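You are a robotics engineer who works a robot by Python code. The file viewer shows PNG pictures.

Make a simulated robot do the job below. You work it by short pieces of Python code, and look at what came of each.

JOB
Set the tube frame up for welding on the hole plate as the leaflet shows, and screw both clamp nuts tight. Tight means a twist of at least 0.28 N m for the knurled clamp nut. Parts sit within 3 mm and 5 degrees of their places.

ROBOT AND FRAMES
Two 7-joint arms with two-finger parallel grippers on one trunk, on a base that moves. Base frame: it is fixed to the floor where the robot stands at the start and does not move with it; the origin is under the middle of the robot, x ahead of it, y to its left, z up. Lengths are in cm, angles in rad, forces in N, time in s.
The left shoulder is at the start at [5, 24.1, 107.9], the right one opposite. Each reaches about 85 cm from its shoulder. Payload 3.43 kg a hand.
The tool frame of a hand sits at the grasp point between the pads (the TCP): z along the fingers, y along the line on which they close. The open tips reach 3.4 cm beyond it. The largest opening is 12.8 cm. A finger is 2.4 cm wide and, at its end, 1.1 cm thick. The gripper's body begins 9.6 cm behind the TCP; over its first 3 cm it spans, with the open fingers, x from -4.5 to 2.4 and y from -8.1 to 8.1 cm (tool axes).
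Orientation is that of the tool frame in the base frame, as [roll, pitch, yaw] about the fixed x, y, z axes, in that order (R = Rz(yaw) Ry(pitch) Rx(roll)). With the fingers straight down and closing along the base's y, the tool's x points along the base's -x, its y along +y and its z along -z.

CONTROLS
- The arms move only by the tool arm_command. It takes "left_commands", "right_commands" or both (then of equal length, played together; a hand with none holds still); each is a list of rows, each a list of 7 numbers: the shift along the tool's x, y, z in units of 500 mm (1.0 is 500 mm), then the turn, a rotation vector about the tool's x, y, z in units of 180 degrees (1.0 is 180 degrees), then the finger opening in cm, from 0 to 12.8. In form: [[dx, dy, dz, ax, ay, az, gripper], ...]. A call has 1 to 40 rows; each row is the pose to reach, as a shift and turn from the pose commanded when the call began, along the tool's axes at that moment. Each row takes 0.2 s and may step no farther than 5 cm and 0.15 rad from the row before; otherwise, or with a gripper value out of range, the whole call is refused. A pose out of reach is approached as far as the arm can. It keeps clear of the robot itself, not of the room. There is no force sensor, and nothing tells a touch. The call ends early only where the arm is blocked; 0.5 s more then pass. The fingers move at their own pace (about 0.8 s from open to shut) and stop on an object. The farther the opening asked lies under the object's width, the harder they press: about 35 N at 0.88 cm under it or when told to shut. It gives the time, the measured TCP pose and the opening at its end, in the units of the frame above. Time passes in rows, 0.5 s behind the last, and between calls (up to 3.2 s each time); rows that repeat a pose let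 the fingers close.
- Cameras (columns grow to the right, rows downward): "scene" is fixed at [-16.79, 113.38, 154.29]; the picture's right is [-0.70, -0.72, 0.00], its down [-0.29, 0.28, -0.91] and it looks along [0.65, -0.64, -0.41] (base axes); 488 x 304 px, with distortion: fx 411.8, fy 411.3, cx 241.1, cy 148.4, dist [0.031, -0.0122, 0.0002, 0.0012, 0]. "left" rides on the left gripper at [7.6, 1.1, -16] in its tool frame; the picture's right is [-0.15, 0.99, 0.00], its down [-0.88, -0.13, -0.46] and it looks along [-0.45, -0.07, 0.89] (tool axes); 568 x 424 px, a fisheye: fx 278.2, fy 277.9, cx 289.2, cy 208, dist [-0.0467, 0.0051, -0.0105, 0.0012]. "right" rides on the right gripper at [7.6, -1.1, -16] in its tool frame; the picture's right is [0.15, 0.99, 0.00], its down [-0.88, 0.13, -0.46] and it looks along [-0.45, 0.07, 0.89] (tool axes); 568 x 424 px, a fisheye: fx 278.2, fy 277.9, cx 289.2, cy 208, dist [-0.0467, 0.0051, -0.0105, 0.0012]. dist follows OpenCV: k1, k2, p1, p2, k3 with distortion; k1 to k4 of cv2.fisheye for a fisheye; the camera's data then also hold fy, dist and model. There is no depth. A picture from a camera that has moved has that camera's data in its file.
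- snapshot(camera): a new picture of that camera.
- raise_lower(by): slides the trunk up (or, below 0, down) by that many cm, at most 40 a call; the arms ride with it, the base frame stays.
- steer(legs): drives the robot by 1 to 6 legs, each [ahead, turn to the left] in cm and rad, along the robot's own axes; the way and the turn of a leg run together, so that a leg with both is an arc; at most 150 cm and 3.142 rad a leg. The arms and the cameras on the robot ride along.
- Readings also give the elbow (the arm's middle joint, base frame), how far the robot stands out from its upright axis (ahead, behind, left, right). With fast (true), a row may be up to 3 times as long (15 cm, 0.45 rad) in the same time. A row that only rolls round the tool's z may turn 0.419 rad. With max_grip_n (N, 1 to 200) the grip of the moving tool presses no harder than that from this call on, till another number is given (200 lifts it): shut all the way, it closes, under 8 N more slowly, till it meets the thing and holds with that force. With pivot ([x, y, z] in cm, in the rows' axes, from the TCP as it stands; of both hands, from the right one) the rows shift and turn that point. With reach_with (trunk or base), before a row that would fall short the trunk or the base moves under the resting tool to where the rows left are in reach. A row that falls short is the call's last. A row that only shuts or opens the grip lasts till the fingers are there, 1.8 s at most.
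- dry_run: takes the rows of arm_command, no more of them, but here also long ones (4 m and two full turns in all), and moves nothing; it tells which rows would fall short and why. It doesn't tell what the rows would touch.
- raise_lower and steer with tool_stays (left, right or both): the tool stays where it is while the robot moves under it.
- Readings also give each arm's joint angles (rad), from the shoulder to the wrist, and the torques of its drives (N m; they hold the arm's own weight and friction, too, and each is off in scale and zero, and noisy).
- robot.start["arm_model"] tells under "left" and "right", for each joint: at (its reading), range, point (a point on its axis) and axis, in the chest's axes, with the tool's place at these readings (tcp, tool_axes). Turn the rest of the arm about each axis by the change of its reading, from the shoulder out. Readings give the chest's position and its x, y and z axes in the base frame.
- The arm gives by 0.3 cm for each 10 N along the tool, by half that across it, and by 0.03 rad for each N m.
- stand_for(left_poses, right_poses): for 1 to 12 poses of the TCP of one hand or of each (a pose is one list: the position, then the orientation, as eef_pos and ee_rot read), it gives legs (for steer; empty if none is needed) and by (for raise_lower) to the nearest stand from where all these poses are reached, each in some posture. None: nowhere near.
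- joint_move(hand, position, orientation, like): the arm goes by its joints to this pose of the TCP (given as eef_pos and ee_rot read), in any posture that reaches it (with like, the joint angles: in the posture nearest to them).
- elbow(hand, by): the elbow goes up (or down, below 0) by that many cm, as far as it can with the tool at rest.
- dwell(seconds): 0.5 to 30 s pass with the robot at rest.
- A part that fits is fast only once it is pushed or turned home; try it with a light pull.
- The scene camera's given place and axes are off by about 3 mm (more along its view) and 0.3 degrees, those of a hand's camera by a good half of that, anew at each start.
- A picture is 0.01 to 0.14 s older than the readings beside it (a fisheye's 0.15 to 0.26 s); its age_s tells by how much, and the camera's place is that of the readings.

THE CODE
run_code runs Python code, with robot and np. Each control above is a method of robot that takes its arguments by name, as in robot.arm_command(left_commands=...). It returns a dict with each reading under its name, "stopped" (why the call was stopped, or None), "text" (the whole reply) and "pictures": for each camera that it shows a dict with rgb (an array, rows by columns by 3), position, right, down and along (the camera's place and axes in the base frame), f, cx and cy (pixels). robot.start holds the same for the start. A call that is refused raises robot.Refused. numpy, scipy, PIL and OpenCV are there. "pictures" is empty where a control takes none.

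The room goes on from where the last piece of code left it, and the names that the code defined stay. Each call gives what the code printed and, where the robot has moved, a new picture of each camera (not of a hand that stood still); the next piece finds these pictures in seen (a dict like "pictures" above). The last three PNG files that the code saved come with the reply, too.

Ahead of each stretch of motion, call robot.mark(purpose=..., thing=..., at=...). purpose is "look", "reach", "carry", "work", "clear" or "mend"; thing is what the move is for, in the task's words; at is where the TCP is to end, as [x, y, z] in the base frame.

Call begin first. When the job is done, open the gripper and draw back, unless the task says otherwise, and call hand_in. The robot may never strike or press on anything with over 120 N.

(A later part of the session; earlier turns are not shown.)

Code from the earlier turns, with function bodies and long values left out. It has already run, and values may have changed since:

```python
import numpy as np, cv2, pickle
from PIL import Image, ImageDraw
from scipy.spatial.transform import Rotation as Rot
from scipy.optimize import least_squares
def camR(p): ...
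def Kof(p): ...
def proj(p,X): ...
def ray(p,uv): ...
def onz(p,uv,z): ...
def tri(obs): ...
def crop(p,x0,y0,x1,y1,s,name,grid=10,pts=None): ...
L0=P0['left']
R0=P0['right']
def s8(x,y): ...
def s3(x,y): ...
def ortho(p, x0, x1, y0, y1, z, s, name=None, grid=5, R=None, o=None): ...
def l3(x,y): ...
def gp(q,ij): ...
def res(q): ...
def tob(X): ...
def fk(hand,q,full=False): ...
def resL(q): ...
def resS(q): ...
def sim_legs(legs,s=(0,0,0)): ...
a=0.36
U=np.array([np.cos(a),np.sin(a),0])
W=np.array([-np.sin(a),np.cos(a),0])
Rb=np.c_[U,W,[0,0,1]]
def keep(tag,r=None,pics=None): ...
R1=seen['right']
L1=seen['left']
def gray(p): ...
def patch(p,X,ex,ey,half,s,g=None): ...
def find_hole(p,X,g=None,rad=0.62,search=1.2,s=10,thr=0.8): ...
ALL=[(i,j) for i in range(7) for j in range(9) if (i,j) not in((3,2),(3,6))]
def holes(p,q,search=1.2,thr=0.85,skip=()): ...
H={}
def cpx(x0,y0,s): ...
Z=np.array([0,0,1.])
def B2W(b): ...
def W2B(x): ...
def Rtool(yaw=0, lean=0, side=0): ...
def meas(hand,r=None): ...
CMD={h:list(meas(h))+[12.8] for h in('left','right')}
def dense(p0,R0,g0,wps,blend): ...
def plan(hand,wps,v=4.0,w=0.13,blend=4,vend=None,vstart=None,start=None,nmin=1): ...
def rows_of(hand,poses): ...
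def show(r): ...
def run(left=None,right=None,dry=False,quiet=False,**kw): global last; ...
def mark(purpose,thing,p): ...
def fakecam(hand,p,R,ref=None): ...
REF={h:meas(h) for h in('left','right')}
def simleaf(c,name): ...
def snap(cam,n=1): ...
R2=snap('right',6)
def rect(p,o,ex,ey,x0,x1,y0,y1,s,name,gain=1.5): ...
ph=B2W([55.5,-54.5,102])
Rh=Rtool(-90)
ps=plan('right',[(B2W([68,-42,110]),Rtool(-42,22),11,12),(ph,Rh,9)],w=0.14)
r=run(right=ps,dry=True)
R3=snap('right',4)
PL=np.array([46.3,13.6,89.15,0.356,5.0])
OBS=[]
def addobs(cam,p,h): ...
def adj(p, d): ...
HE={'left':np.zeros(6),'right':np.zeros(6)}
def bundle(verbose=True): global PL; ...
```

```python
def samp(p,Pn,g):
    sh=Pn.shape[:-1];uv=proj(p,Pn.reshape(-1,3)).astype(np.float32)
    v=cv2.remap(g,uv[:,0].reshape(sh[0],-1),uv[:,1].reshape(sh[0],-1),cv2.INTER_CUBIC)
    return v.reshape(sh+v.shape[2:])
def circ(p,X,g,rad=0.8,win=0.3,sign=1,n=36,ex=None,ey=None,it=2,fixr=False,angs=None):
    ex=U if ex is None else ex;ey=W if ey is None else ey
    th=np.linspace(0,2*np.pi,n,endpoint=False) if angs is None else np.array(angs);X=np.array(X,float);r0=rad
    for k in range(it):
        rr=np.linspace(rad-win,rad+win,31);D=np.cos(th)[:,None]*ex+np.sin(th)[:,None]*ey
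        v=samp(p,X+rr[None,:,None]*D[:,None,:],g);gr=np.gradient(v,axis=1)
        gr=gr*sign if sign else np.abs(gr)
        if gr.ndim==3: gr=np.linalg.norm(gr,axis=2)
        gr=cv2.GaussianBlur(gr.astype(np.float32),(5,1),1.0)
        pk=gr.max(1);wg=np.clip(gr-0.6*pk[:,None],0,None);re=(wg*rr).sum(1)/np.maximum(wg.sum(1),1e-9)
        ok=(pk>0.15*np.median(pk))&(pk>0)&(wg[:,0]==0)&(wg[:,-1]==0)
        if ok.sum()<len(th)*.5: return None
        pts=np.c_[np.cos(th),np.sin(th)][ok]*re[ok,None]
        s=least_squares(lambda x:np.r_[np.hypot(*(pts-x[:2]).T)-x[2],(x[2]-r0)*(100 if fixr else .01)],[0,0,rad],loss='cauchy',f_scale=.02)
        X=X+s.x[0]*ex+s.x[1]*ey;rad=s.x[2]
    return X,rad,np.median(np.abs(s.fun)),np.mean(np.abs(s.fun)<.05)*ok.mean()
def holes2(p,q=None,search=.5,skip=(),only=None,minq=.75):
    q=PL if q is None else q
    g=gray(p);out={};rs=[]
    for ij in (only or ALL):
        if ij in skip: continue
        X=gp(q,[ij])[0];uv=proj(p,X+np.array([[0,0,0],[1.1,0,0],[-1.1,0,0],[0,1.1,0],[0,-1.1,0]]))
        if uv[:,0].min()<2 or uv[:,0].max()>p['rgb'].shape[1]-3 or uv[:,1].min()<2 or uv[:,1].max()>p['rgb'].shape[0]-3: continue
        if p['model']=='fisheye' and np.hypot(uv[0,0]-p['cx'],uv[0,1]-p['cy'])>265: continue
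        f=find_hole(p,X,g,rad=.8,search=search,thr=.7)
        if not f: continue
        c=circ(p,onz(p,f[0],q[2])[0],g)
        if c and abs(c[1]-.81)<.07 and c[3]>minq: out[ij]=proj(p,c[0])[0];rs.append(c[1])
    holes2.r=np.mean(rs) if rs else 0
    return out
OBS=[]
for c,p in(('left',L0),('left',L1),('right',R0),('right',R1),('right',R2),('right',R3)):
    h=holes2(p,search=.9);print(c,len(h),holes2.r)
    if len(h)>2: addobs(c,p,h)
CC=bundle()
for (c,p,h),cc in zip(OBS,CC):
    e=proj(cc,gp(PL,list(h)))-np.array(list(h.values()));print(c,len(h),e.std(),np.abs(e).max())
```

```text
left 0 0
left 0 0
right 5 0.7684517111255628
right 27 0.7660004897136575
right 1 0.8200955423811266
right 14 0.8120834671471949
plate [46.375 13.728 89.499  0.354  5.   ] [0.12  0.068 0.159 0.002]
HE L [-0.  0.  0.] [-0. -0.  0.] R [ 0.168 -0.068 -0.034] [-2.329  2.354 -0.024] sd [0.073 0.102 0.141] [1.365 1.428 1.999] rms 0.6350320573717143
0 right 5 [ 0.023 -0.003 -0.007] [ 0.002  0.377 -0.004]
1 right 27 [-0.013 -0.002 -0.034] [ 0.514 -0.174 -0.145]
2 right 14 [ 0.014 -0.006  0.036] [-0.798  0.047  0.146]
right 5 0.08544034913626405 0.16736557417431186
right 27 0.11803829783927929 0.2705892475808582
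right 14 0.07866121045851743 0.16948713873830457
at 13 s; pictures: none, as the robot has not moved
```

```python
def holes2(p,q=None,search=.5,skip=(),only=None,minq=.7):
    q=PL if q is None else q
    g=gray(p);out={};rs=[]
    for ij in (only or ALL):
        if ij in skip: continue
        X=gp(q,[ij])[0];uv=proj(p,X+np.array([[0,0,0],[1.1,0,0],[-1.1,0,0],[0,1.1,0],[0,-1.1,0]]))
        if uv[:,0].min()<2 or uv[:,0].max()>p['rgb'].shape[1]-3 or uv[:,1].min()<2 or uv[:,1].max()>p['rgb'].shape[0]-3: continue
        if p['model']=='fisheye' and np.hypot(uv[0,0]-p['cx'],uv[0,1]-p['cy'])>265: continue
        far=np.linalg.norm(X-p['position'])>42
        f=find_hole(p,X,g,rad=.75 if far else .8,search=search,thr=.88 if far else .7)
        if not f: continue
        if far: out[ij]=f[0];continue
        c=circ(p,onz(p,f[0],q[2])[0],g)
        if c and abs(c[1]-.8)<.08 and c[3]>minq: out[ij]=proj(p,c[0])[0];rs.append(c[1])
    holes2.r=np.mean(rs) if rs else 0
    return out
OBS=[]
for c,p in(('left',L0),('left',L1),('right',R0),('right',R1),('right',R2),('right',R3)):
    h=holes2(p,search=.9);print(c,len(h),holes2.r)
    if len(h)>2: addobs(c,p,h)
CC=bundle()
for (c,p,h),cc in zip(OBS,CC):
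    e=proj(cc,gp(PL,list(h)))-np.array(list(h.values()));print(c,len(h),e.std(),np.abs(e).max())
cR1,cR3,cL1,cL0=CC[3],CC[-1],CC[1],CC[0]
b6=cpx(190,90,6)
crop(R1,65,80,180,240,7,'a.png',10)
```

```text
left 30 0
left 58 0
right 5 0
right 56 0
right 1 0.8077497373952126
right 14 0.8024583069770976
plate [46.223 13.692 89.288  0.356  5.   ] [0.081 0.063 0.121 0.002]
HE L [-0.053  0.081 -0.103] [-2.109 -1.218  2.459] R [ 0.15  -0.124  0.082] [-0.36   3.312 -2.372] sd [0.069 0.085 0.111] [1.185 1.161 1.508] rms 0.6467349587106286
0 left 30 [0.02  0.004 0.008] [-0.764 -0.216  0.125]
1 left 58 [-0.029  0.009 -0.024] [0.509 0.082 0.129]
2 right 5 [-0.006 -0.015 -0.022] [0.158 0.041 0.025]
3 right 56 [ 0.018  0.033 -0.05 ] [ 0.75   0.295 -0.123]
4 right 14 [ 0.01  -0.036  0.11 ] [-1.008 -0.011 -0.147]
left 30 0.1016930873562689 0.22962673070298933
left 58 0.09439554606183417 0.23199687700875415
right 5 0.05624461671245159 0.09526716639311417
right 56 0.10423163319332643 0.2468014992314238
right 14 0.09237649366632457 0.20254662752108743
at 13 s; pictures: a.png
```

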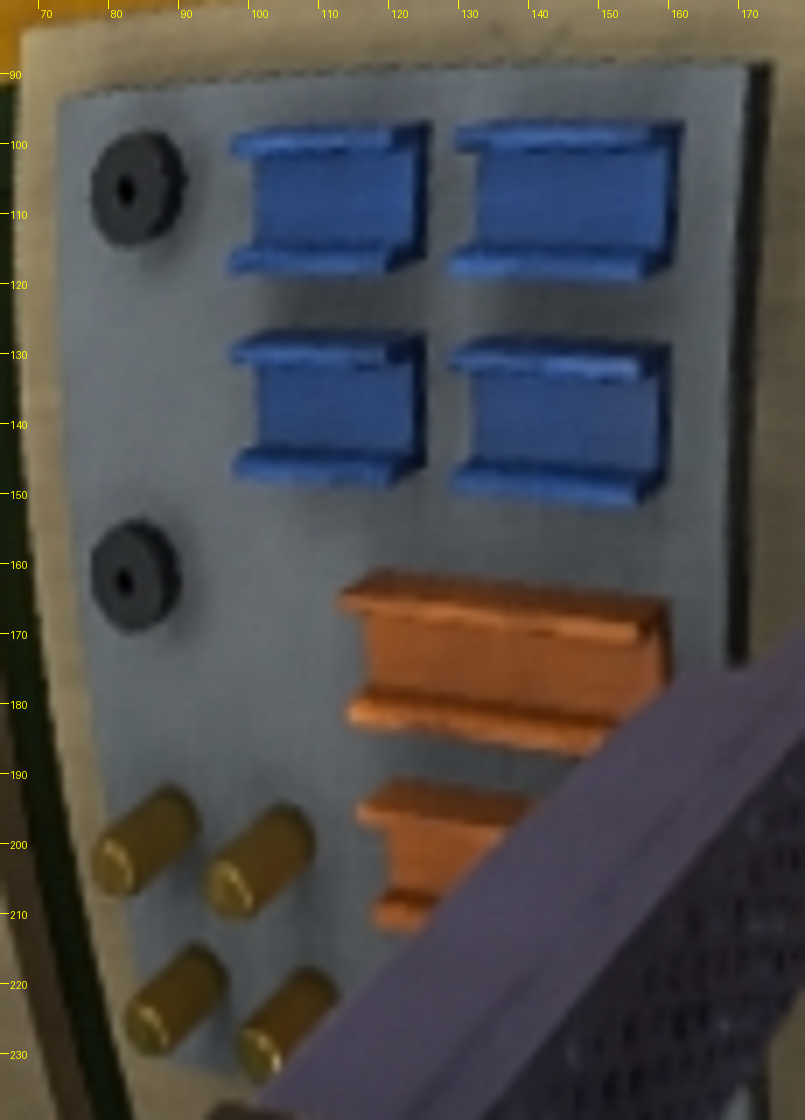

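```python
a7=cpx(65,80,7)
for nm,p1,p3 in (('tray corner',(748,66),(47,29)),('A base far left',(672,268),(353,163)),('A top far right',(447,274),(297,565)),('A top far left',(642,280),(333,181)),('B base near left',(672,345),(483,181)),('B top near right',(447,349),(427,584)),('B top far right',(452,490),(678,617)),('B top far left',(640,505),(751,240)),('D base near left',(427,333),(421,650)),('D top near right',(230,346),(374,1002)),('D top far right',(234,476),(596,1033)),('O1 base near left',(666,603),(939,254)),('O1 top near right',(338,597),(818,879)),('O1 top far left',(640,758),(1211,337))):
    X,e=tri([(cR1,a7(*p1)),(cR3,b6(*p3))]);print(nm,W2B(X).round(2),e)
```

```text
tray corner [ 44.88 -49.62  87.45] [array([0.1, 0.1]), array([-0.2,  0.2])]
A base far left [ 51.1  -51.53  88.1 ] [array([-0. , -0.1]), array([ 0.1, -0.1])]
A top far right [ 51.09 -58.59  90.29] [array([0.2, 0.1]), array([-0.3,  0.4])]
A top far left [ 51.07 -51.52  90.29] [array([-0.1, -0.1]), array([ 0.2, -0.2])]
B base near left [ 53.5  -51.54  87.98] [array([-0.2, -0.3]), array([ 0.6, -0.4])]
B top near right [ 53.48 -58.61  90.27] [array([0.1, 0.1]), array([-0.2,  0.2])]
B top far right [ 58.05 -58.56  90.24] [array([-0., -0.]), array([ 0., -0.])]
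B top far left [ 58.11 -51.57  90.05] [array([-0., -0.]), array([ 0.1, -0. ])]
D base near left [ 53.47 -60.9   88.07] [array([-0.2, -0.1]), array([ 0.2, -0.3])]
D top near right [ 53.39 -67.62  90.79] [array([-0.,  0.]), array([ 0. , -0.1])]
D top far right [ 58.04 -68.12  90.25] [array([ 0., -0.]), array([-0.,  0.])]
O1 base near left [ 61.77 -51.45  88.47] [array([-0.1, -0.2]), array([ 0.5, -0.1])]
O1 top near right [ 61.52 -62.89  91.41] [array([-0.3, -0.2]), array([ 0.5, -0.6])]
O1 top far left [ 66.32 -51.56  90.64] [array([0. , 0.2]), array([-0.4, -0.1])]
at 13 s; pictures: none, as the robot has not moved
```

```python
def raybox(o,D,lo,hi):
    with np.errstate(divide='ignore',invalid='ignore'):
        t0=(lo-o)/D;t1=(hi-o)/D
    tn=np.minimum(t0,t1).max(1);tf=np.maximum(t0,t1).min(1)
    return (tf>=tn)&(tf>0),tn
BODY={'right':np.array([[60,275],[104,234],[280,261],[470,278],[500,330],[568,424],[0,424]]),'left':np.array([[85,310],[110,274],[300,260],[490,230],[520,290],[568,424],[0,424]])}
def fingermask(c,uv,tool,hand,m=0.15):
    # tool=(pos,R,opening); true where the gripper hides the pixel
    uv=np.atleast_2d(uv);hid=np.array([cv2.pointPolygonTest(BODY[hand].astype(np.float32),(float(u),float(v)),False)>=0 for u,v in uv]) if hand else np.zeros(len(uv),bool)
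    if tool is None: return hid
    p,R,g=tool;o=R.T@(c['position']-p);D=ray(c,uv)@R
    for s in(1,-1):
        for lo,hi in(([-1.2-m,g/2-m,0],[1.2+m,g/2+1.15+m,3.4+m]),([-1.3-m,g/2-m,-10],[1.3+m,g/2+2.2+m,1.0+m])):
            lo=np.array(lo);hi=np.array(hi)
            if s<0: lo[1],hi[1]=-hi[1],-lo[1]
            hid|=raybox(o,D,lo,hi)[0]
    return hid
def boxedges(boxes,step):
    # sample points as (box, unit coordinates), direction axis
    out=[]
    for b,(lo,hi) in enumerate(boxes):
        for ax in range(3):
            L=hi[ax]-lo[ax];n=max(1,int(L/step));o=[k for k in range(3) if k!=ax]
            for i in(0,1):
                for j in(0,1):
                    for t in (np.arange(n)+.5)/n:
                        if n>2 and (t*L<.25 or (1-t)*L<.25): continue
                        u=np.zeros(3);u[ax]=t;u[o[0]]=i;u[o[1]]=j;out.append((b,ax,*u))
    return np.array(out)
def bpts(boxes,E):
    lo=np.array([b[0] for b in boxes])[E[:,0].astype(int)];hi=np.array([b[1] for b in boxes])[E[:,0].astype(int)]
    return lo+(hi-lo)*E[:,2:]
def silh(c,boxes,pos,R,tool=None,hand=None,step=.35,rng=3.0,occ=None,mincon=14):
    boxes=[(np.array(l,float),np.array(h,float)) for l,h in boxes]
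    E=boxedges(boxes,step);X=bpts(boxes,E)@R.T+pos;uv=proj(c,X);T=proj(c,X+.05*R.T[E[:,1].astype(int)])-uv
    Tn=np.linalg.norm(T,axis=1);T/=Tn[:,None]+1e-9;N=np.c_[T[:,1],-T[:,0]];o=R.T@(c['position']-pos)
    def inside(q):
        D=ray(c,q)@R;return np.any([raybox(o,D,l,h)[0] for l,h in boxes],axis=0)
    ip=inside(uv+.25*N);im=inside(uv-.25*N);N[ip]*=-1;ok=(ip^im)&(Tn>.1)
    ok&=~inside(uv+2.5*N)&inside(uv-2*N)
    ok&=(uv[:,0]>6)&(uv[:,0]<c['rgb'].shape[1]-6)&(uv[:,1]>6)&(uv[:,1]<c['rgb'].shape[0]-6)
    E,uv,N,X=E[ok],uv[ok],N[ok],X[ok]
    if len(E)==0: return E,uv,N
    ok=~(fingermask(c,uv+2.5*N,tool,hand)|fingermask(c,uv-2*N,tool,hand))
    if occ: ok&=~occ(c,uv,X)
    E,uv,N=E[ok],uv[ok],N[ok]
    if len(E)==0: return E,uv,N
    t=np.arange(-rng-2,rng+2.01,.25);Q=(uv[:,None,:]+t[None,:,None]*N[:,None,:]).astype(np.float32)
    v=cv2.remap(c['rgb'].astype(np.float32),Q[...,0],Q[...,1],cv2.INTER_CUBIC)
    v=v@np.array([[.6,.6,.6],[1.2,0,-1.2],[.7,-1.4,.7]]).T*np.array(silh.w)
    d=np.zeros(v.shape[:2]);d[:,4:-4]=np.linalg.norm(v[:,8:]-v[:,:-8],axis=2);d[:,:8]=0;d[:,-8:]=0
    dd=d*np.exp(-.5*(t/(rng*.9))**2);k=dd.argmax(1);I=np.arange(len(k))
    for _ in range(3): k=np.clip(k+np.sign(d[I,np.clip(k+1,0,len(t)-1)]-d[I,k]).clip(0)-np.sign(d[I,np.clip(k-1,0,len(t)-1)]-d[I,k]).clip(0),1,len(t)-2).astype(int)
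    den=d[I,k-1]-2*d[I,k]+d[I,k+1];off=t[k]+.25*np.clip(.5*(d[I,k-1]-d[I,k+1])/np.where(den<0,den,-1e-9),-1,1)
    ok=(d[I,k]>mincon)&(k>8)&(k<len(t)-9)
    return E[ok],(uv+off[:,None]*N)[ok],N[ok]
silh.w=(1,1,1)
def fitmodel(views,model,x0,prior=None,it=(4,2.5,2),verbose=True,fs=.3,**kw):
    # views: (camera, tool, hand); model(x) -> list of (boxes,pos,R)
    x=np.array(x0,float)
    for rng in it:
        M=model(x);C=[(c,k,silh(c,*M[k],tool=tl,hand=hd,rng=rng,**kw)) for c,tl,hd in views for k in range(len(M))]
        C=[z for z in C if len(z[2][0])]
        def f(x):
            M=model(x);o=[]
            for c,k,(E,q,N) in C:
                b,p,R=M[k];o.append(((proj(c,bpts(b,E)@R.T+p)-q)*N).sum(1))
            if prior is not None: o.append(.3*(x-np.array(x0))/np.array(prior))
            return np.concatenate(o)
        s=least_squares(f,x,loss='cauchy',f_scale=fs);x=s.x
    fitmodel.C=C;fitmodel.sd=.3*np.sqrt(np.diag(np.linalg.pinv(s.jac.T@s.jac)))
    if verbose: print('n',len(s.fun),'med',np.median(np.abs(s.fun)).round(3),'in',np.mean(np.abs(s.fun)<.6).round(2))
    return x
def drawfit(c,M,name,box=None,s=5,pts=True,extra=None,gain=1.3):
    allp=[]
    segs=[]
    for b,p,R in M:
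        for lo,hi in b:
            lo=np.array(lo,float);hi=np.array(hi,float)
            for ax in range(3):
                o=[k for k in range(3) if k!=ax]
                for i in(0,1):
                    for j in(0,1):
                        u=np.zeros((8,3));u[:,ax]=np.linspace(0,1,8);u[:,o[0]]=i;u[:,o[1]]=j
                        segs.append(proj(c,(lo+(hi-lo)*u)@R.T+p))
    if box is None:
        A=np.concatenate(segs);box=[int(max(0,A[:,0].min()-25)),int(max(0,A[:,1].min()-25)),int(min(c['rgb'].shape[1],A[:,0].max()+25)),int(min(c['rgb'].shape[0],A[:,1].max()+25))]
    x0,y0,x1,y1=box;s=min(s,max(1,int(1300/max(x1-x0,y1-y0))))
    im=Image.fromarray(np.clip(c['rgb'][y0:y1,x0:x1]*gain,0,255).astype(np.uint8)).resize(((x1-x0)*s,(y1-y0)*s),Image.BICUBIC);d=ImageDraw.Draw(im,'RGBA')
    tf=lambda q:[((u-x0+.5)*s,(v-y0+.5)*s) for u,v in q]
    for g in segs: d.line(tf(g),fill=(255,255,255,110))
    for g in extra or []: d.line(tf(g),fill=(255,255,0,200))
    if pts:
        for cc,k,(E,q,N) in getattr(fitmodel,'C',[]):
            if cc is c:
                for u,v in tf(q): d.ellipse([u-1.5,v-1.5,u+1.5,v+1.5],fill=(0,255,0))
    im.save(name)
def Rz(t): return Rot.from_euler('z',t).as_matrix()
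def ubox(L,Wd,Hh,t=.6,hf=.8):
    return [([-L/2,-Wd/2,0],[L/2,Wd/2,hf]),([-L/2,-Wd/2,0],[L/2,-Wd/2+t,Hh]),([-L/2,Wd/2-t,0],[L/2,Wd/2,Hh])]
def toolof(k,cc,hand='right'):
    # the tool pose that goes with a corrected camera
    pm,Rm=REF[hand];ref=adj(dict(left=L1,right=R1)[hand],HE[hand])
    Rt=camR(cc).T@camR(ref)@Rm;return cc['position']-Rt@Rm.T@(ref['position']-pm),Rt,k
def m_tray(x):
    M=[(ubox(x[2],x[3],x[4],hf=x[5]),B2W([x[9+2*i],x[10+2*i],x[0]]),Rz(x[1]+np.pi/2)) for i in range(4)]
    M+=[(ubox(x[6],x[7],x[8],hf=x[5]),B2W([x[9+2*i],x[10+2*i],x[0]]),Rz(x[1]+np.pi/2)) for i in range(4,7)]
    return M
x0=[88,.356,7.05,4.6,2.25,.8,11.6,4.6,2.6, 48.8,-55.05,55.8,-55.05,48.8,-64.4,55.8,-64.4,64,-57.3,71.2,-57.3,78.4,-57.3]
xt=fitmodel([(cR3,toolof(9,cR3),'right'),(cR1,toolof(12.8,cR1),'right')],m_tray,x0,prior=[1,.05]+[1]*21);print(xt,fitmodel.sd)
drawfit(cR3,m_tray(xt),'a.png',s=4);drawfit(cR1,m_tray(xt),'b.png',s=7)
```

```text
n 975 med 0.173 in 0.89
[ 88.095   0.353   6.864   4.489   2.734   1.092  11.796   4.425   2.855  48.776 -54.877  55.721 -54.904  48.748 -64.284  55.68  -64.307  63.974 -57.394
  71.66  -57.431  78.107 -57.474] [0.037 0.001 0.024 0.011 0.046 0.042 0.029 0.024 0.038 0.01  0.016 0.007 0.015 0.013 0.027 0.007 0.025 0.016 0.018 0.026 0.021 0.033 0.025]
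at 13 s; pictures: a.png, b.png
```

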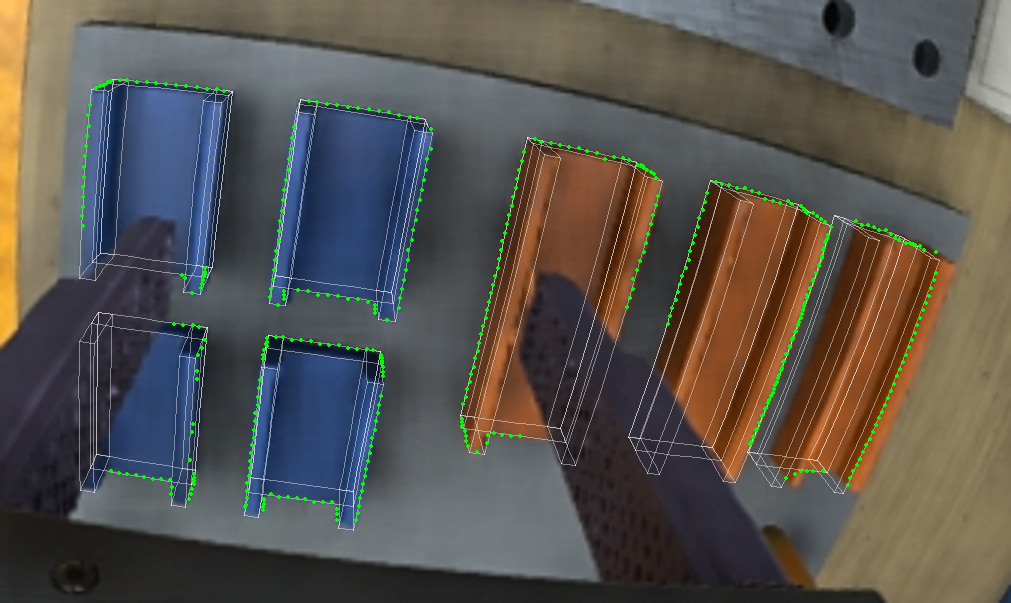

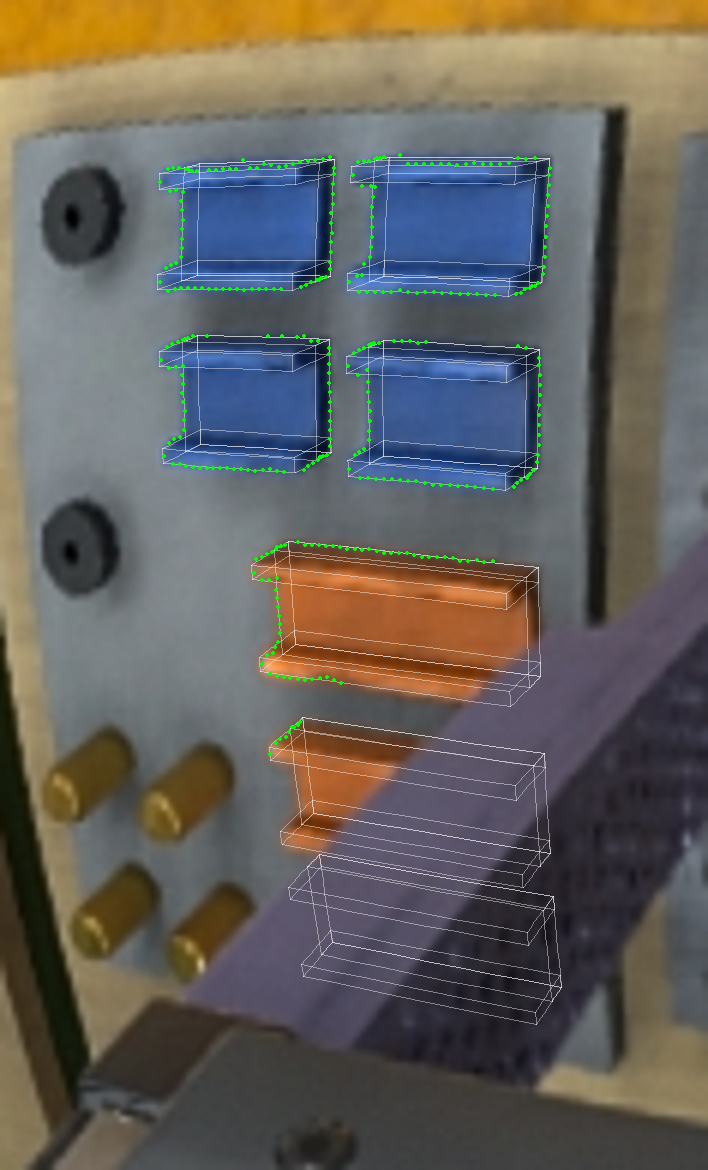

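```python
x0=xt.copy();x0[-2]=79.4
xt=fitmodel([(cR3,toolof(9,cR3),'right'),(cR1,toolof(12.8,cR1),'right')],m_tray,x0,prior=[1,.05]+[1]*21);print(xt)
drawfit(cR3,m_tray(xt),'a.png',s=4)
pt,Rt,_=toolof(12.8,cR1)
def toolview(c,tool,name,x=1.2,s=60,y0=-10,y1=10,z0=-9,z1=5):
    pt,Rt,_=tool
    rect(c,pt+x*Rt[:,0],Rt[:,1],Rt[:,2],y0,y1,z0,z1,s,name,2.0)
    im=Image.open(name);d=ImageDraw.Draw(im,'RGBA')
    for y in range(int(y0),int(y1)): d.line([((y-y0)*s,0),((y-y0)*s,2000)],fill=(255,255,0,60));d.text(((y-y0)*s+2,2),str(y),fill=(255,255,0))
    for z in range(int(z0),int(z1)): d.line([(0,(z1-z)*s),(2000,(z1-z)*s)],fill=(255,255,0,60));d.text((2,(z1-z)*s),str(z),fill=(255,255,0))
    im.save(name)
toolview(cR1,toolof(12.8,cR1),'b.png')
toolview(cR3,toolof(9,cR3),'c.png')
print(W2B(toolof(9,cR3)[0]),W2B(meas('right')[0]),W2B(CMD['right'][0]))
```

```text
n 997 med 0.16 in 0.88
[ 88.138   0.353   6.893   4.488   2.683   1.02   11.811   4.55    2.53   48.77  -54.883  55.721 -54.907  48.741 -64.282  55.679 -64.303  64.029 -57.428
  71.735 -57.482  79.418 -57.468]
[ 55.622 -54.326 101.972] [ 55.66  -54.469 101.98 ] [ 55.5 -54.5 102. ]
at 13 s; pictures: a.png, b.png, c.png
```

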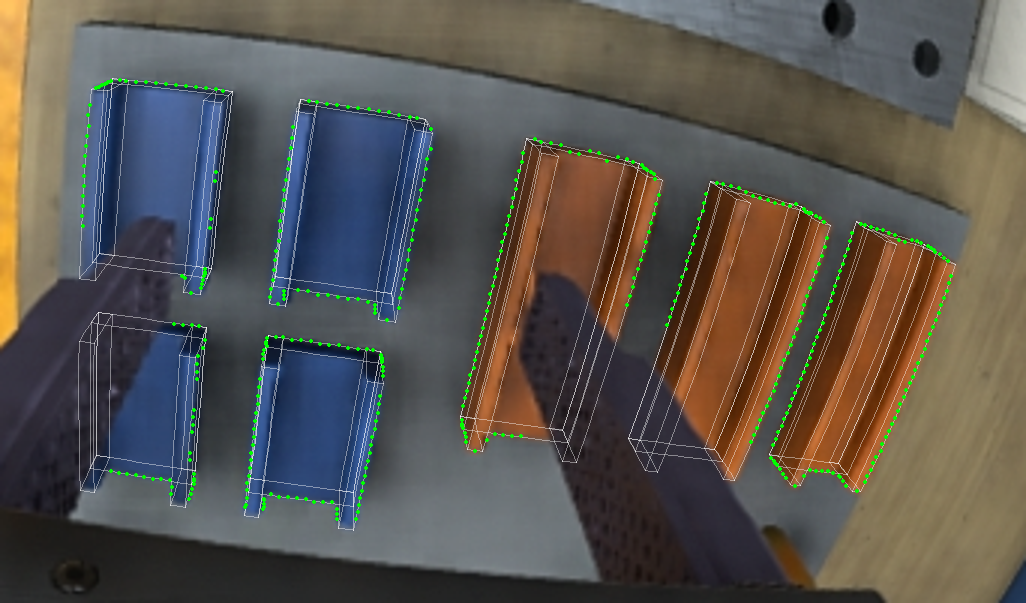

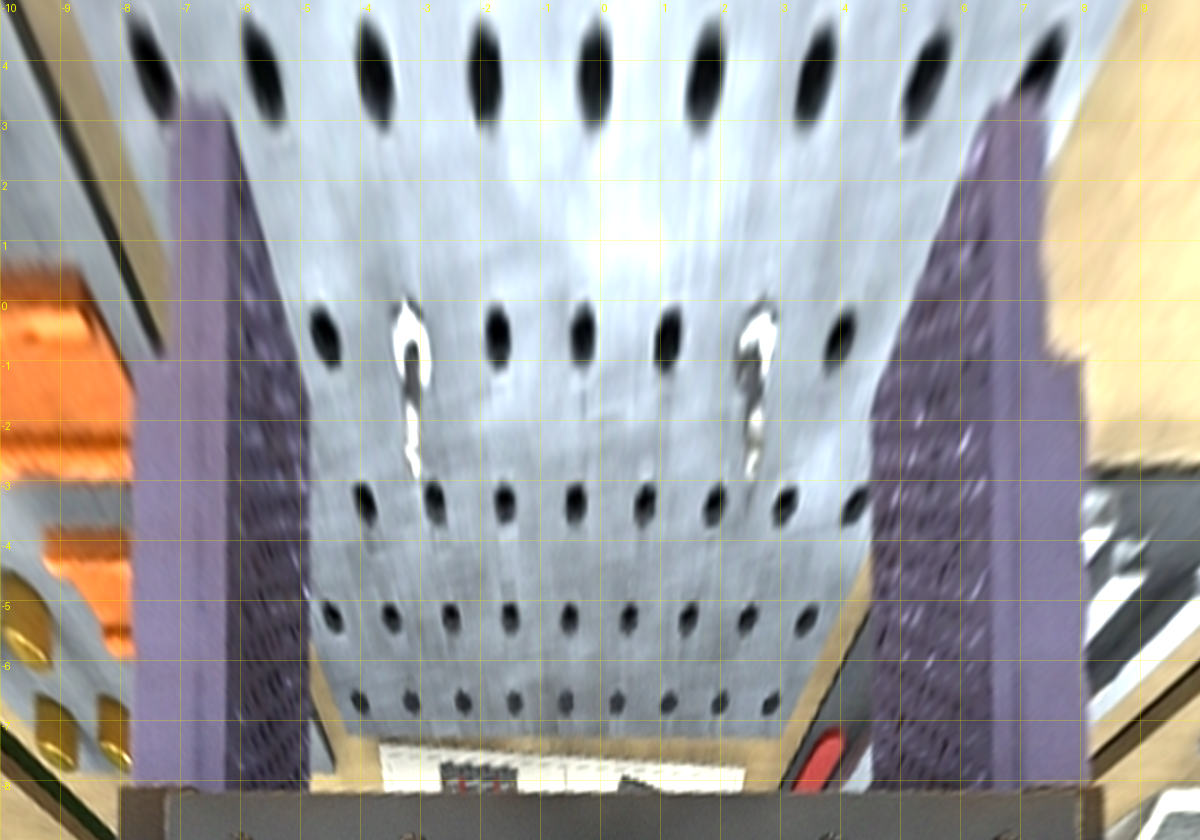

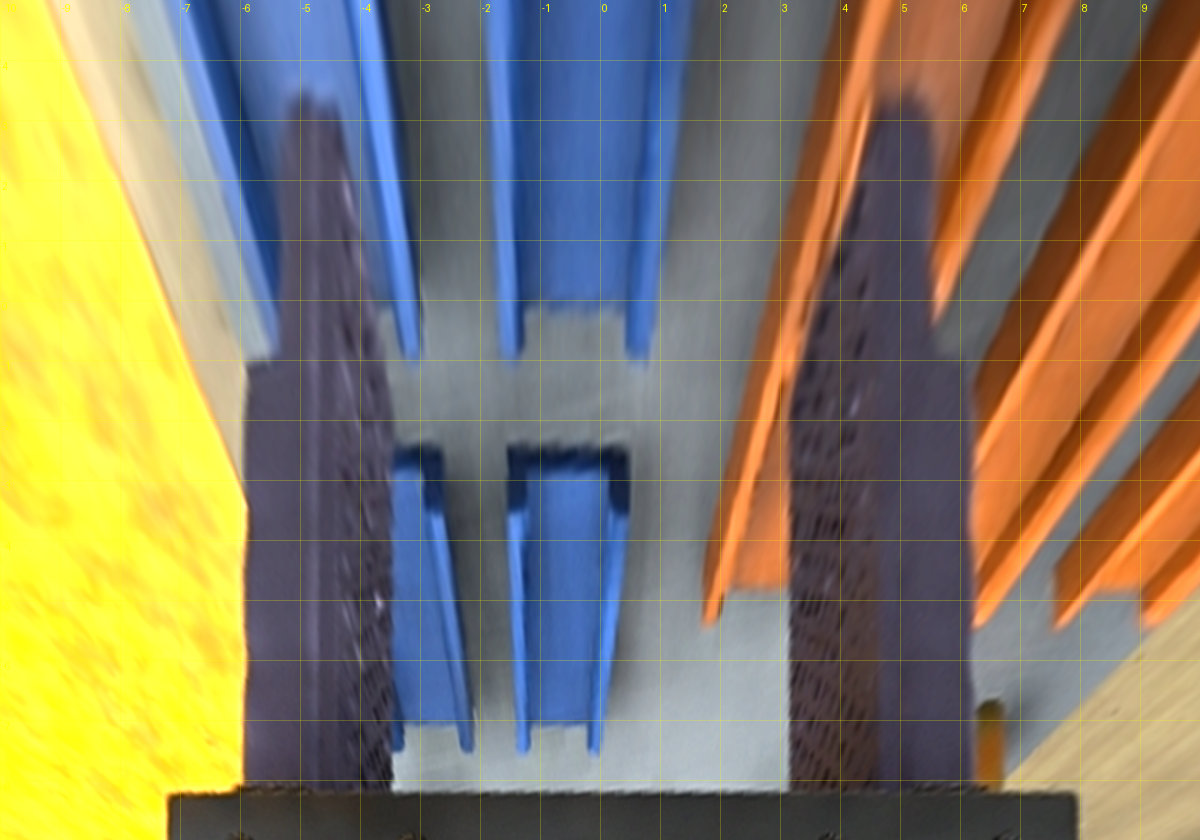

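```python
pt,Rt,_=toolof(12.8,cR1)
FING={'right':[(proj(cR1,pt+Rt@np.array(o))[0],np.array(t)) for o,t in(([1.2,.145,-4],[1.2,0,-4]),([1.2,.12,3.42],[1.2,0,3.4]))],'left':[]}
toolview(cL1,toolof(12.8,cL1,'left'),'b.png')
toolview(cL0,toolof(12.8,cL0,'left'),'c.png')
```

```text
at 13 s; pictures: b.png, c.png
```

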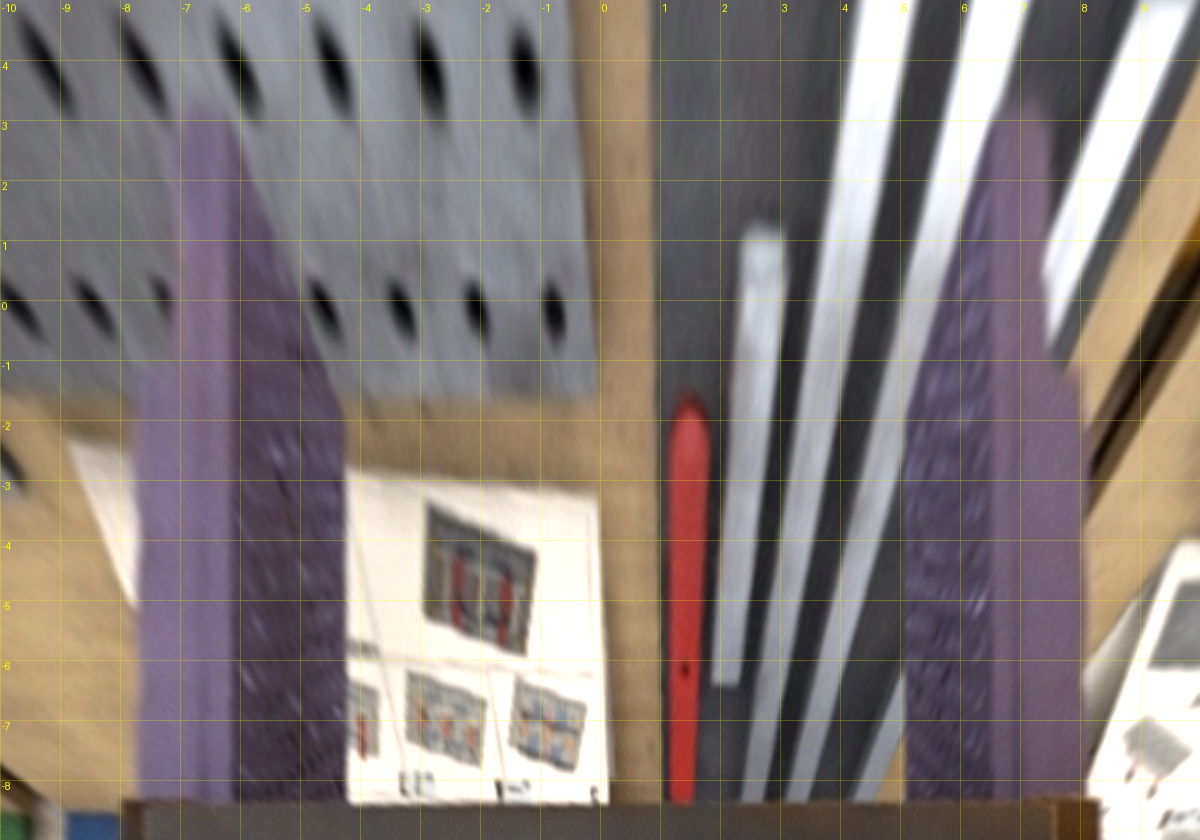

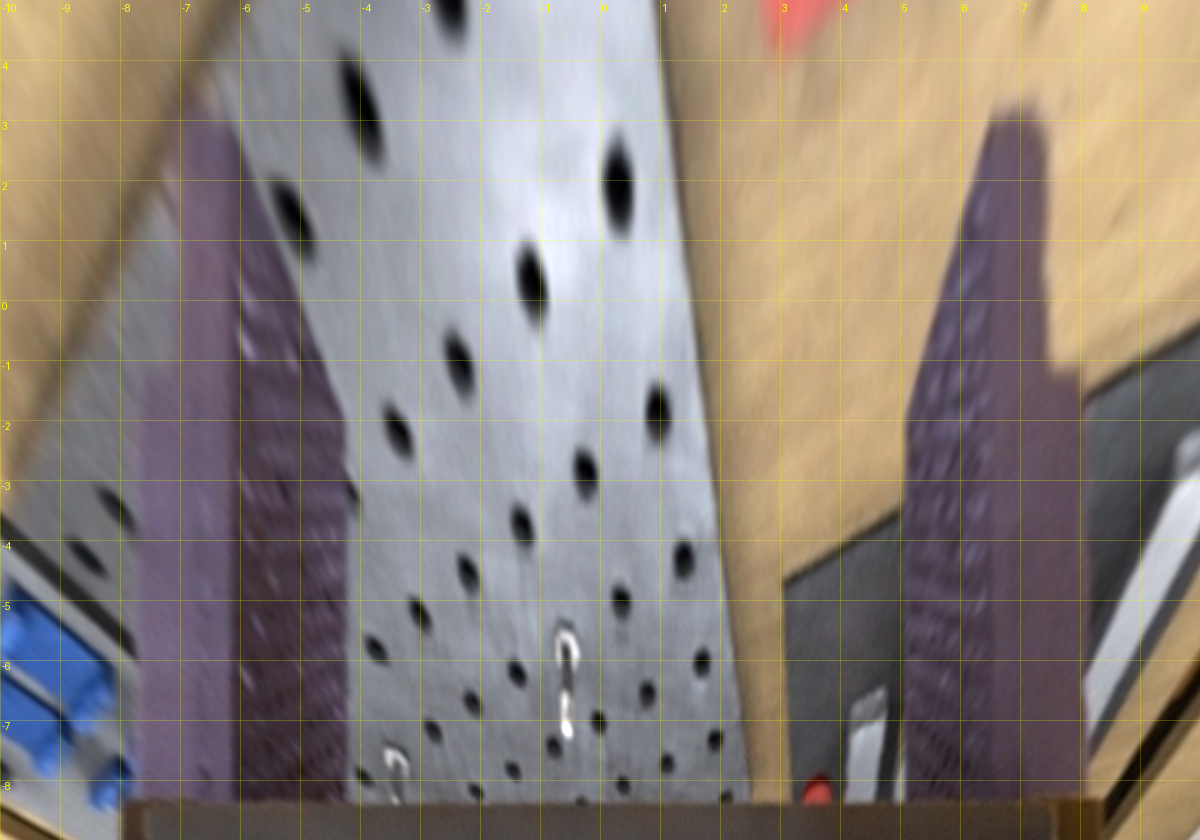

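```python
pt,Rt,_=toolof(12.8,cL1,'left')
FING['left']=[(proj(cL1,pt+Rt@np.array(o))[0],np.array(t)) for o,t in(([1.2,.18,-4.18],[1.2,0,-4]),([1.2,.19,3.22],[1.2,0,3.4]))]
REFC=dict(left=L1,right=R1)
from scipy.sparse import lil_matrix
def bundle(verbose=True):
    global PL
    n=len(OBS)
    def f(x):
        q=np.r_[x[:4],5.0];he={'left':x[4:10],'right':x[10:16]};out=[]
        for k,(c,p,h) in enumerate(OBS):
            d=x[16+6*k:22+6*k];cc=adj(adj(p,he[c]),d)
            out.append((proj(cc,gp(q,list(h)))-np.array(list(h.values()))).ravel()/0.15)
            out.append(d/np.array([.06]*3+[.001]*3))
        for c in he:
            out.append(he[c]/np.array([.15]*3+[.003]*3));cc=adj(REFC[c],he[c]);pm,Rm=REF[c]
            for uv,t in FING[c]: out.append((proj(cc,pm+Rm@t)[0]-uv)/np.array([.3,.6]))
        return np.concatenate(out)
    r=least_squares(f,np.r_[PL[:4],HE['left'],HE['right'],np.zeros(6*n)],loss='soft_l1',f_scale=2,x_scale='jac',max_nfev=12)
    x=r.x;PL=np.r_[x[:4],5.0];HE['left']=x[4:10];HE['right']=x[10:16]
    sd=np.sqrt(np.diag(np.linalg.inv(r.jac.T@r.jac)))
    if verbose:
        print('plate',PL.round(4),sd[:4]);print('HE L',x[4:7],x[7:10]*1e3,'R',x[10:13],x[13:16]*1e3,'sd',sd[10:13],sd[13:16]*1e3,'rms',r.fun.std())
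        for k in range(max(0,n-5),n): print(k,OBS[k][0],len(OBS[k][2]),x[16+6*k:19+6*k],x[19+6*k:22+6*k]*1e3)
    return [adj(adj(p,HE[c]),x[16+6*k:22+6*k]) for k,(c,p,h) in enumerate(OBS)]
CC=bundle();cR1,cR3,cL1,cL0=CC[3],CC[4],CC[1],CC[0]
xt=fitmodel([(cR3,toolof(9,cR3),'right'),(cR1,toolof(12.8,cR1),'right')],m_tray,xt,prior=[1,.05]+[1]*21);print(xt)
EST={}
def setest(hand,cc):
    p,R,_=toolof(0,cc,hand);EST[hand]=(p-CMD[hand][0],R@CMD[hand][1].T)
    print('off',W2B(EST[hand][0]).round(2),'rot',(Rb.T@Rot.from_matrix(EST[hand][1]).as_rotvec()).round(4))
def comp(hand,p,R,g,*b):
    o,Ro=EST[hand];return (np.array(p)-o,Ro.T@R,g,*b)
setest('right',cR3)
def hold(hand,g,n=1,start=None):
    p,R,_=start or CMD[hand];return [(p,R,g)]*n
Rg=Rtool(-90+np.degrees(xt[1]-a));pg=B2W([xt[11],xt[12],xt[0]+3.9]);print(W2B(pg))
mark("reach","blue saddle",pg)
ps=plan('right',[comp('right',pg+4.5*Z,Rg,5.8,1),comp('right',pg,Rg,5.8)],v=2,vend=.7)
run(right=ps)
```

```text
plate [46.214 13.564 89.229  0.356  5.   ] [0.059 0.039 0.09  0.001]
HE L [-0.23   0.028 -0.062] [-2.26  -1.29   2.879] R [ 0.015 -0.137  0.12 ] [-0.065  3.481 -1.783] sd [0.021 0.03  0.096] [1.193 1.071 1.324] rms 0.6610434839051982
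0 left 30 [0.051 0.02  0.02 ] [-0.938  0.048  0.147]
1 left 58 [ 0.002  0.005 -0.036] [0.609 0.255 0.213]
2 right 5 [-0.002 -0.034 -0.021] [ 0.414  0.082 -0.073]
3 right 56 [ 0.031 -0.014 -0.073] [ 1.086  0.251 -0.21 ]
4 right 14 [0.039 0.026 0.173] [-1.832  0.068  0.001]
n 1000 med 0.169 in 0.87
[ 88.107   0.353   6.912   4.481   2.679   0.983  11.824   4.546   2.527  48.696 -55.002  55.641 -55.028  48.666 -64.39   55.595 -64.416  63.942 -57.55
  71.65  -57.605  79.322 -57.606]
off [ 0.17  0.08 -0.05] rot [ 0.004 -0.004  0.003]
[ 55.641 -55.028  92.007]
left B [ 60.87   2.66 135.73] err [ 0.09 -0.07 -0.01] rot err [0. 0. 0.] grip 12.82 q [2.623, 0.365, -1.991, 1.117, -0.696, 2.012, -2.402] tau [10.22, -0.51, 3.63, -3.66, -0.1, 0.11, 0.07]
right B [ 55.64 -55.07  92.07] err [0.16 0.04 0.01] rot err [ 0.004 -0.002  0.004] grip 5.82 q [1.682, 1.497, -1.831, 2.04, -1.63, 1.436, -1.021] tau [7.05, -0.55, 6.48, 1.0, -0.09, -0.09, 0.05]
t 15.1 stopped None chest [23.59, -5.82, 119.77]
at 15 s; pictures: scene, right
```

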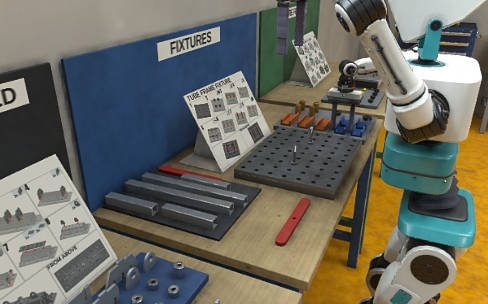

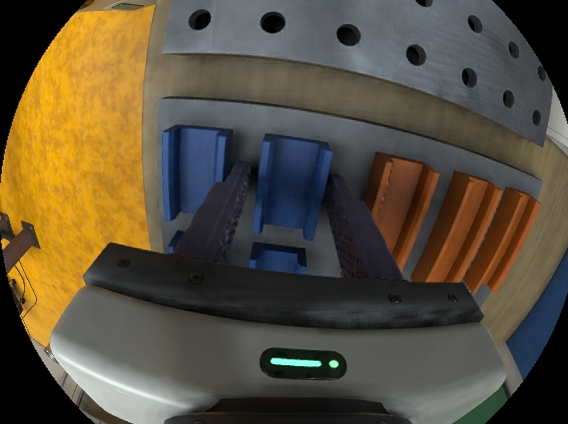

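```python
def locate(hand,p=None,add=True,n=3,**kw):
    p=p or snap(hand,n);c0=adj(p,HE[hand]);h=holes2(c0,**kw)
    if len(h)>=3:
        f=lambda d:np.r_[(proj(adj(c0,d),gp(PL,list(h)))-np.array(list(h.values()))).ravel()/.15,d/np.array([.08]*3+[.0012]*3)]
        s=least_squares(f,np.zeros(6),loss='soft_l1',f_scale=2,x_scale=[1]*3+[.02]*3);cc=adj(c0,s.x)
        print('holes',len(h),'rms',(s.fun[:-6].std()*.15).round(2),'d',s.x[:3].round(2),(s.x[3:]*1e3).round(1))
        if add: addobs(hand,p,h)
    else: cc=c0;print('holes',len(h))
    locate.h=h;setest(hand,cc);return cc
cR4=locate('right')
CC=bundle();cR1,cR3,cR4=CC[3],CC[4],CC[5]
xt=fitmodel([(cR3,toolof(9,cR3),'right'),(cR1,toolof(12.8,cR1),'right'),(cR4,toolof(5.8,cR4),'right')],m_tray,xt,prior=[1,.05]+[1]*21);print(xt)
setest('right',cR4);print(W2B(toolof(5.8,cR4)[0]))
drawfit(cR4,m_tray(xt),'a.png',box=(150,100,450,280))
```

```text
holes 8 rms 0.04 d [-0.2   0.05  0.05] [-0.1 -1.7 -0.6]
off [ 0.06  0.16 -0.04] rot [ 0.004 -0.001  0.004]
plate [46.236 13.579 89.183  0.357  5.   ] [0.059 0.036 0.087 0.001]
HE L [-0.239  0.028 -0.024] [-2.19  -0.561  1.671] R [ 0.015 -0.133  0.187] [-0.136  3.51  -3.265] sd [0.02  0.029 0.093] [1.107 0.963 1.328] rms 0.6615952323442983
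1 left 58 [ 0.016  0.004 -0.034] [0.6   0.384 0.188]
2 right 5 [-0.002 -0.021 -0.024] [0.224 0.104 0.003]
3 right 56 [ 0.036  0.001 -0.071] [ 0.957  0.582 -0.133]
4 right 14 [0.134 0.008 0.146] [-1.544  0.558  0.105]
5 right 8 [-0.111  0.028  0.02 ] [-0.053 -1.067 -0.418]
n 1360 med 0.157 in 0.92
[ 87.958   0.357   6.889   4.521   2.682   1.058  11.835   4.497   2.682  48.82  -55.018  55.749 -55.04   48.781 -64.429  55.717 -64.465  64.045 -57.536
  71.78  -57.577  79.417 -57.579]
off [ 0.16  0.21 -0.03] rot [ 0.004 -0.001  0.004]
[ 55.636 -54.903  92.03 ]
at 15 s; pictures: a.png
```

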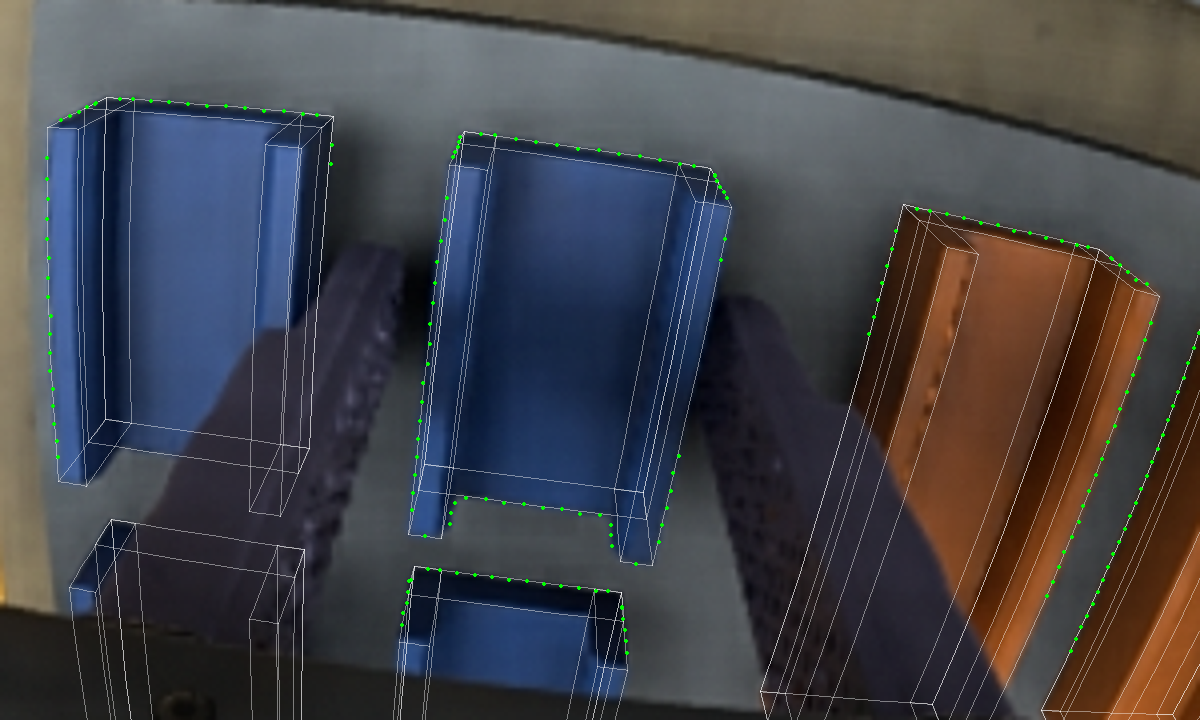

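```python
pg=CMD['right'][0]+B2W([.1,-.08,0]);Rg=CMD['right'][1]
mark("reach","blue saddle",pg)
r=run(right=[(pg,Rg,3.3)]*4)
cG=locate('right',add=False)
mark("carry","blue saddle",pg+7*Z)
r=run(right=plan('right',[(pg+7*Z,Rg,3.3)],v=2,vstart=.6))
```

```text
left B [ 60.88   2.65 135.73] err [ 0.1  -0.07 -0.01] rot err [0. 0. 0.] grip 12.82 q [2.623, 0.365, -1.991, 1.117, -0.696, 2.012, -2.402] tau [10.37, -0.66, 3.51, -3.79, -0.09, 0.1, 0.08]
right B [ 55.71 -55.13  91.99] err [ 0.14  0.06 -0.07] rot err [ 0.004 -0.003 -0.001] grip 4.5 q [1.681, 1.496, -1.829, 2.033, -1.628, 1.436, -1.018] tau [7.56, -1.11, 6.98, 0.52, -0.09, -0.03, 0.06]
t 16.0 stopped None chest [23.6, -5.83, 119.77]
holes 8 rms 0.03 d [-0.06 -0.1  -0.03] [ 0.4 -0.9  0.4]
off [ 0.24  0.18 -0.06] rot [ 0.006 -0.001 -0.004]
left B [ 60.88   2.65 135.72] err [ 0.1  -0.07 -0.02] rot err [0. 0. 0.] grip 12.82 q [2.623, 0.365, -1.991, 1.117, -0.696, 2.012, -2.402] tau [10.57, -0.3, 3.72, -3.82, -0.09, 0.11, 0.07]
right B [ 55.8  -55.21  99.11] err [ 0.23 -0.02  0.05] rot err [ 0.003 -0.003 -0.004] grip 4.5 q [1.778, 1.504, -1.689, 2.039, -1.518, 1.644, -1.023] tau [7.61, -2.68, 7.12, -0.07, 0.03, 0.04, 0.06]
t 17.4 stopped None chest [23.6, -5.82, 119.77]
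at 17 s; pictures: scene, right
```

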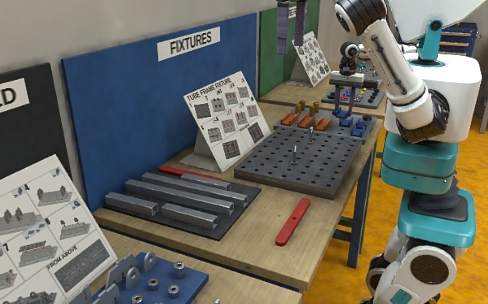

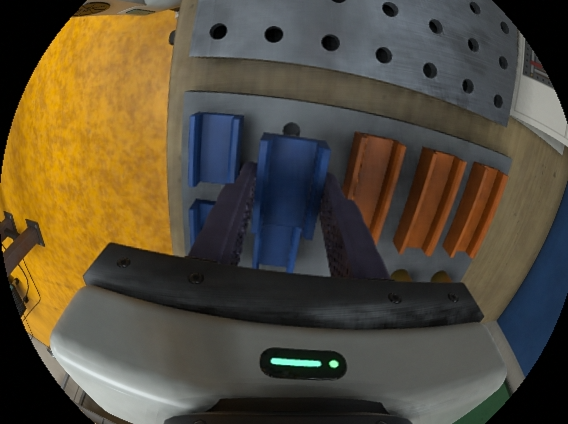

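```python
cH=locate('right')
BLUE=ubox(6.9,4.5,2.68,hf=1.05);ORNG=ubox(11.85,4.5,2.68,hf=1.05)
def inhand(cc,boxes,x0,g,hand='right',prior=(.5,.15,.3,.02,.02,.02),R0=None,name='a.png',**kw):
    # pose of the part in the tool frame
    pt,Rt,_=tl=toolof(g,cc,hand);R0=np.diag([1.,-1,-1]) if R0 is None else R0
    m=lambda x:[(boxes,pt+Rt@x[:3],Rt@Rot.from_rotvec(x[3:]).as_matrix()@R0)]
    x=fitmodel([(cc,tl,hand)],m,x0,prior=prior,**kw);print('in hand',x[:3].round(2),x[3:].round(4),'sd',fitmodel.sd.round(3))
    if name: drawfit(cc,m(x),name)
    return x[:3],Rot.from_rotvec(x[3:]).as_matrix()@R0
inhand(cG,BLUE,[0,0,4,0,0,0],4.5,name='b.png',it=(3,2))
IH=inhand(cH,BLUE,[0,0,4,0,0,0],4.5,it=(3,2))
X=onz(cH,(291.5,129),xt[0])[0];c=circ(cH,X,gray(cH),angs=np.linspace(-.3,np.pi+.3,24));print(W2B(c[0]),c[1:])
scn=snap('scene',6);crop(scn,320,80,385,145,14,'c.png',5)
```

```text
holes 9 rms 0.07 d [-0.06 -0.22  0.57] [-0.   0.2 -0.2]
off [ 0.28  0.09 -0.57] rot [ 0.008 -0.001 -0.004]
n 54 med 0.105 in 0.89
in hand [-0.09 -0.    4.03] [ 0.005 -0.003 -0.012] sd [0.015 0.021 0.038 0.008 0.009 0.005]
n 48 med 0.17 in 0.83
in hand [-0.1   0.01  4.05] [ 0.005 -0.005 -0.013] sd [0.018 0.021 0.046 0.01  0.011 0.004]
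[ 55.76  -52.611  87.958] (np.float64(0.8257044096516), np.float64(0.008432225018058404), np.float64(1.0))
at 17 s; pictures: b.png, a.png, c.png
```

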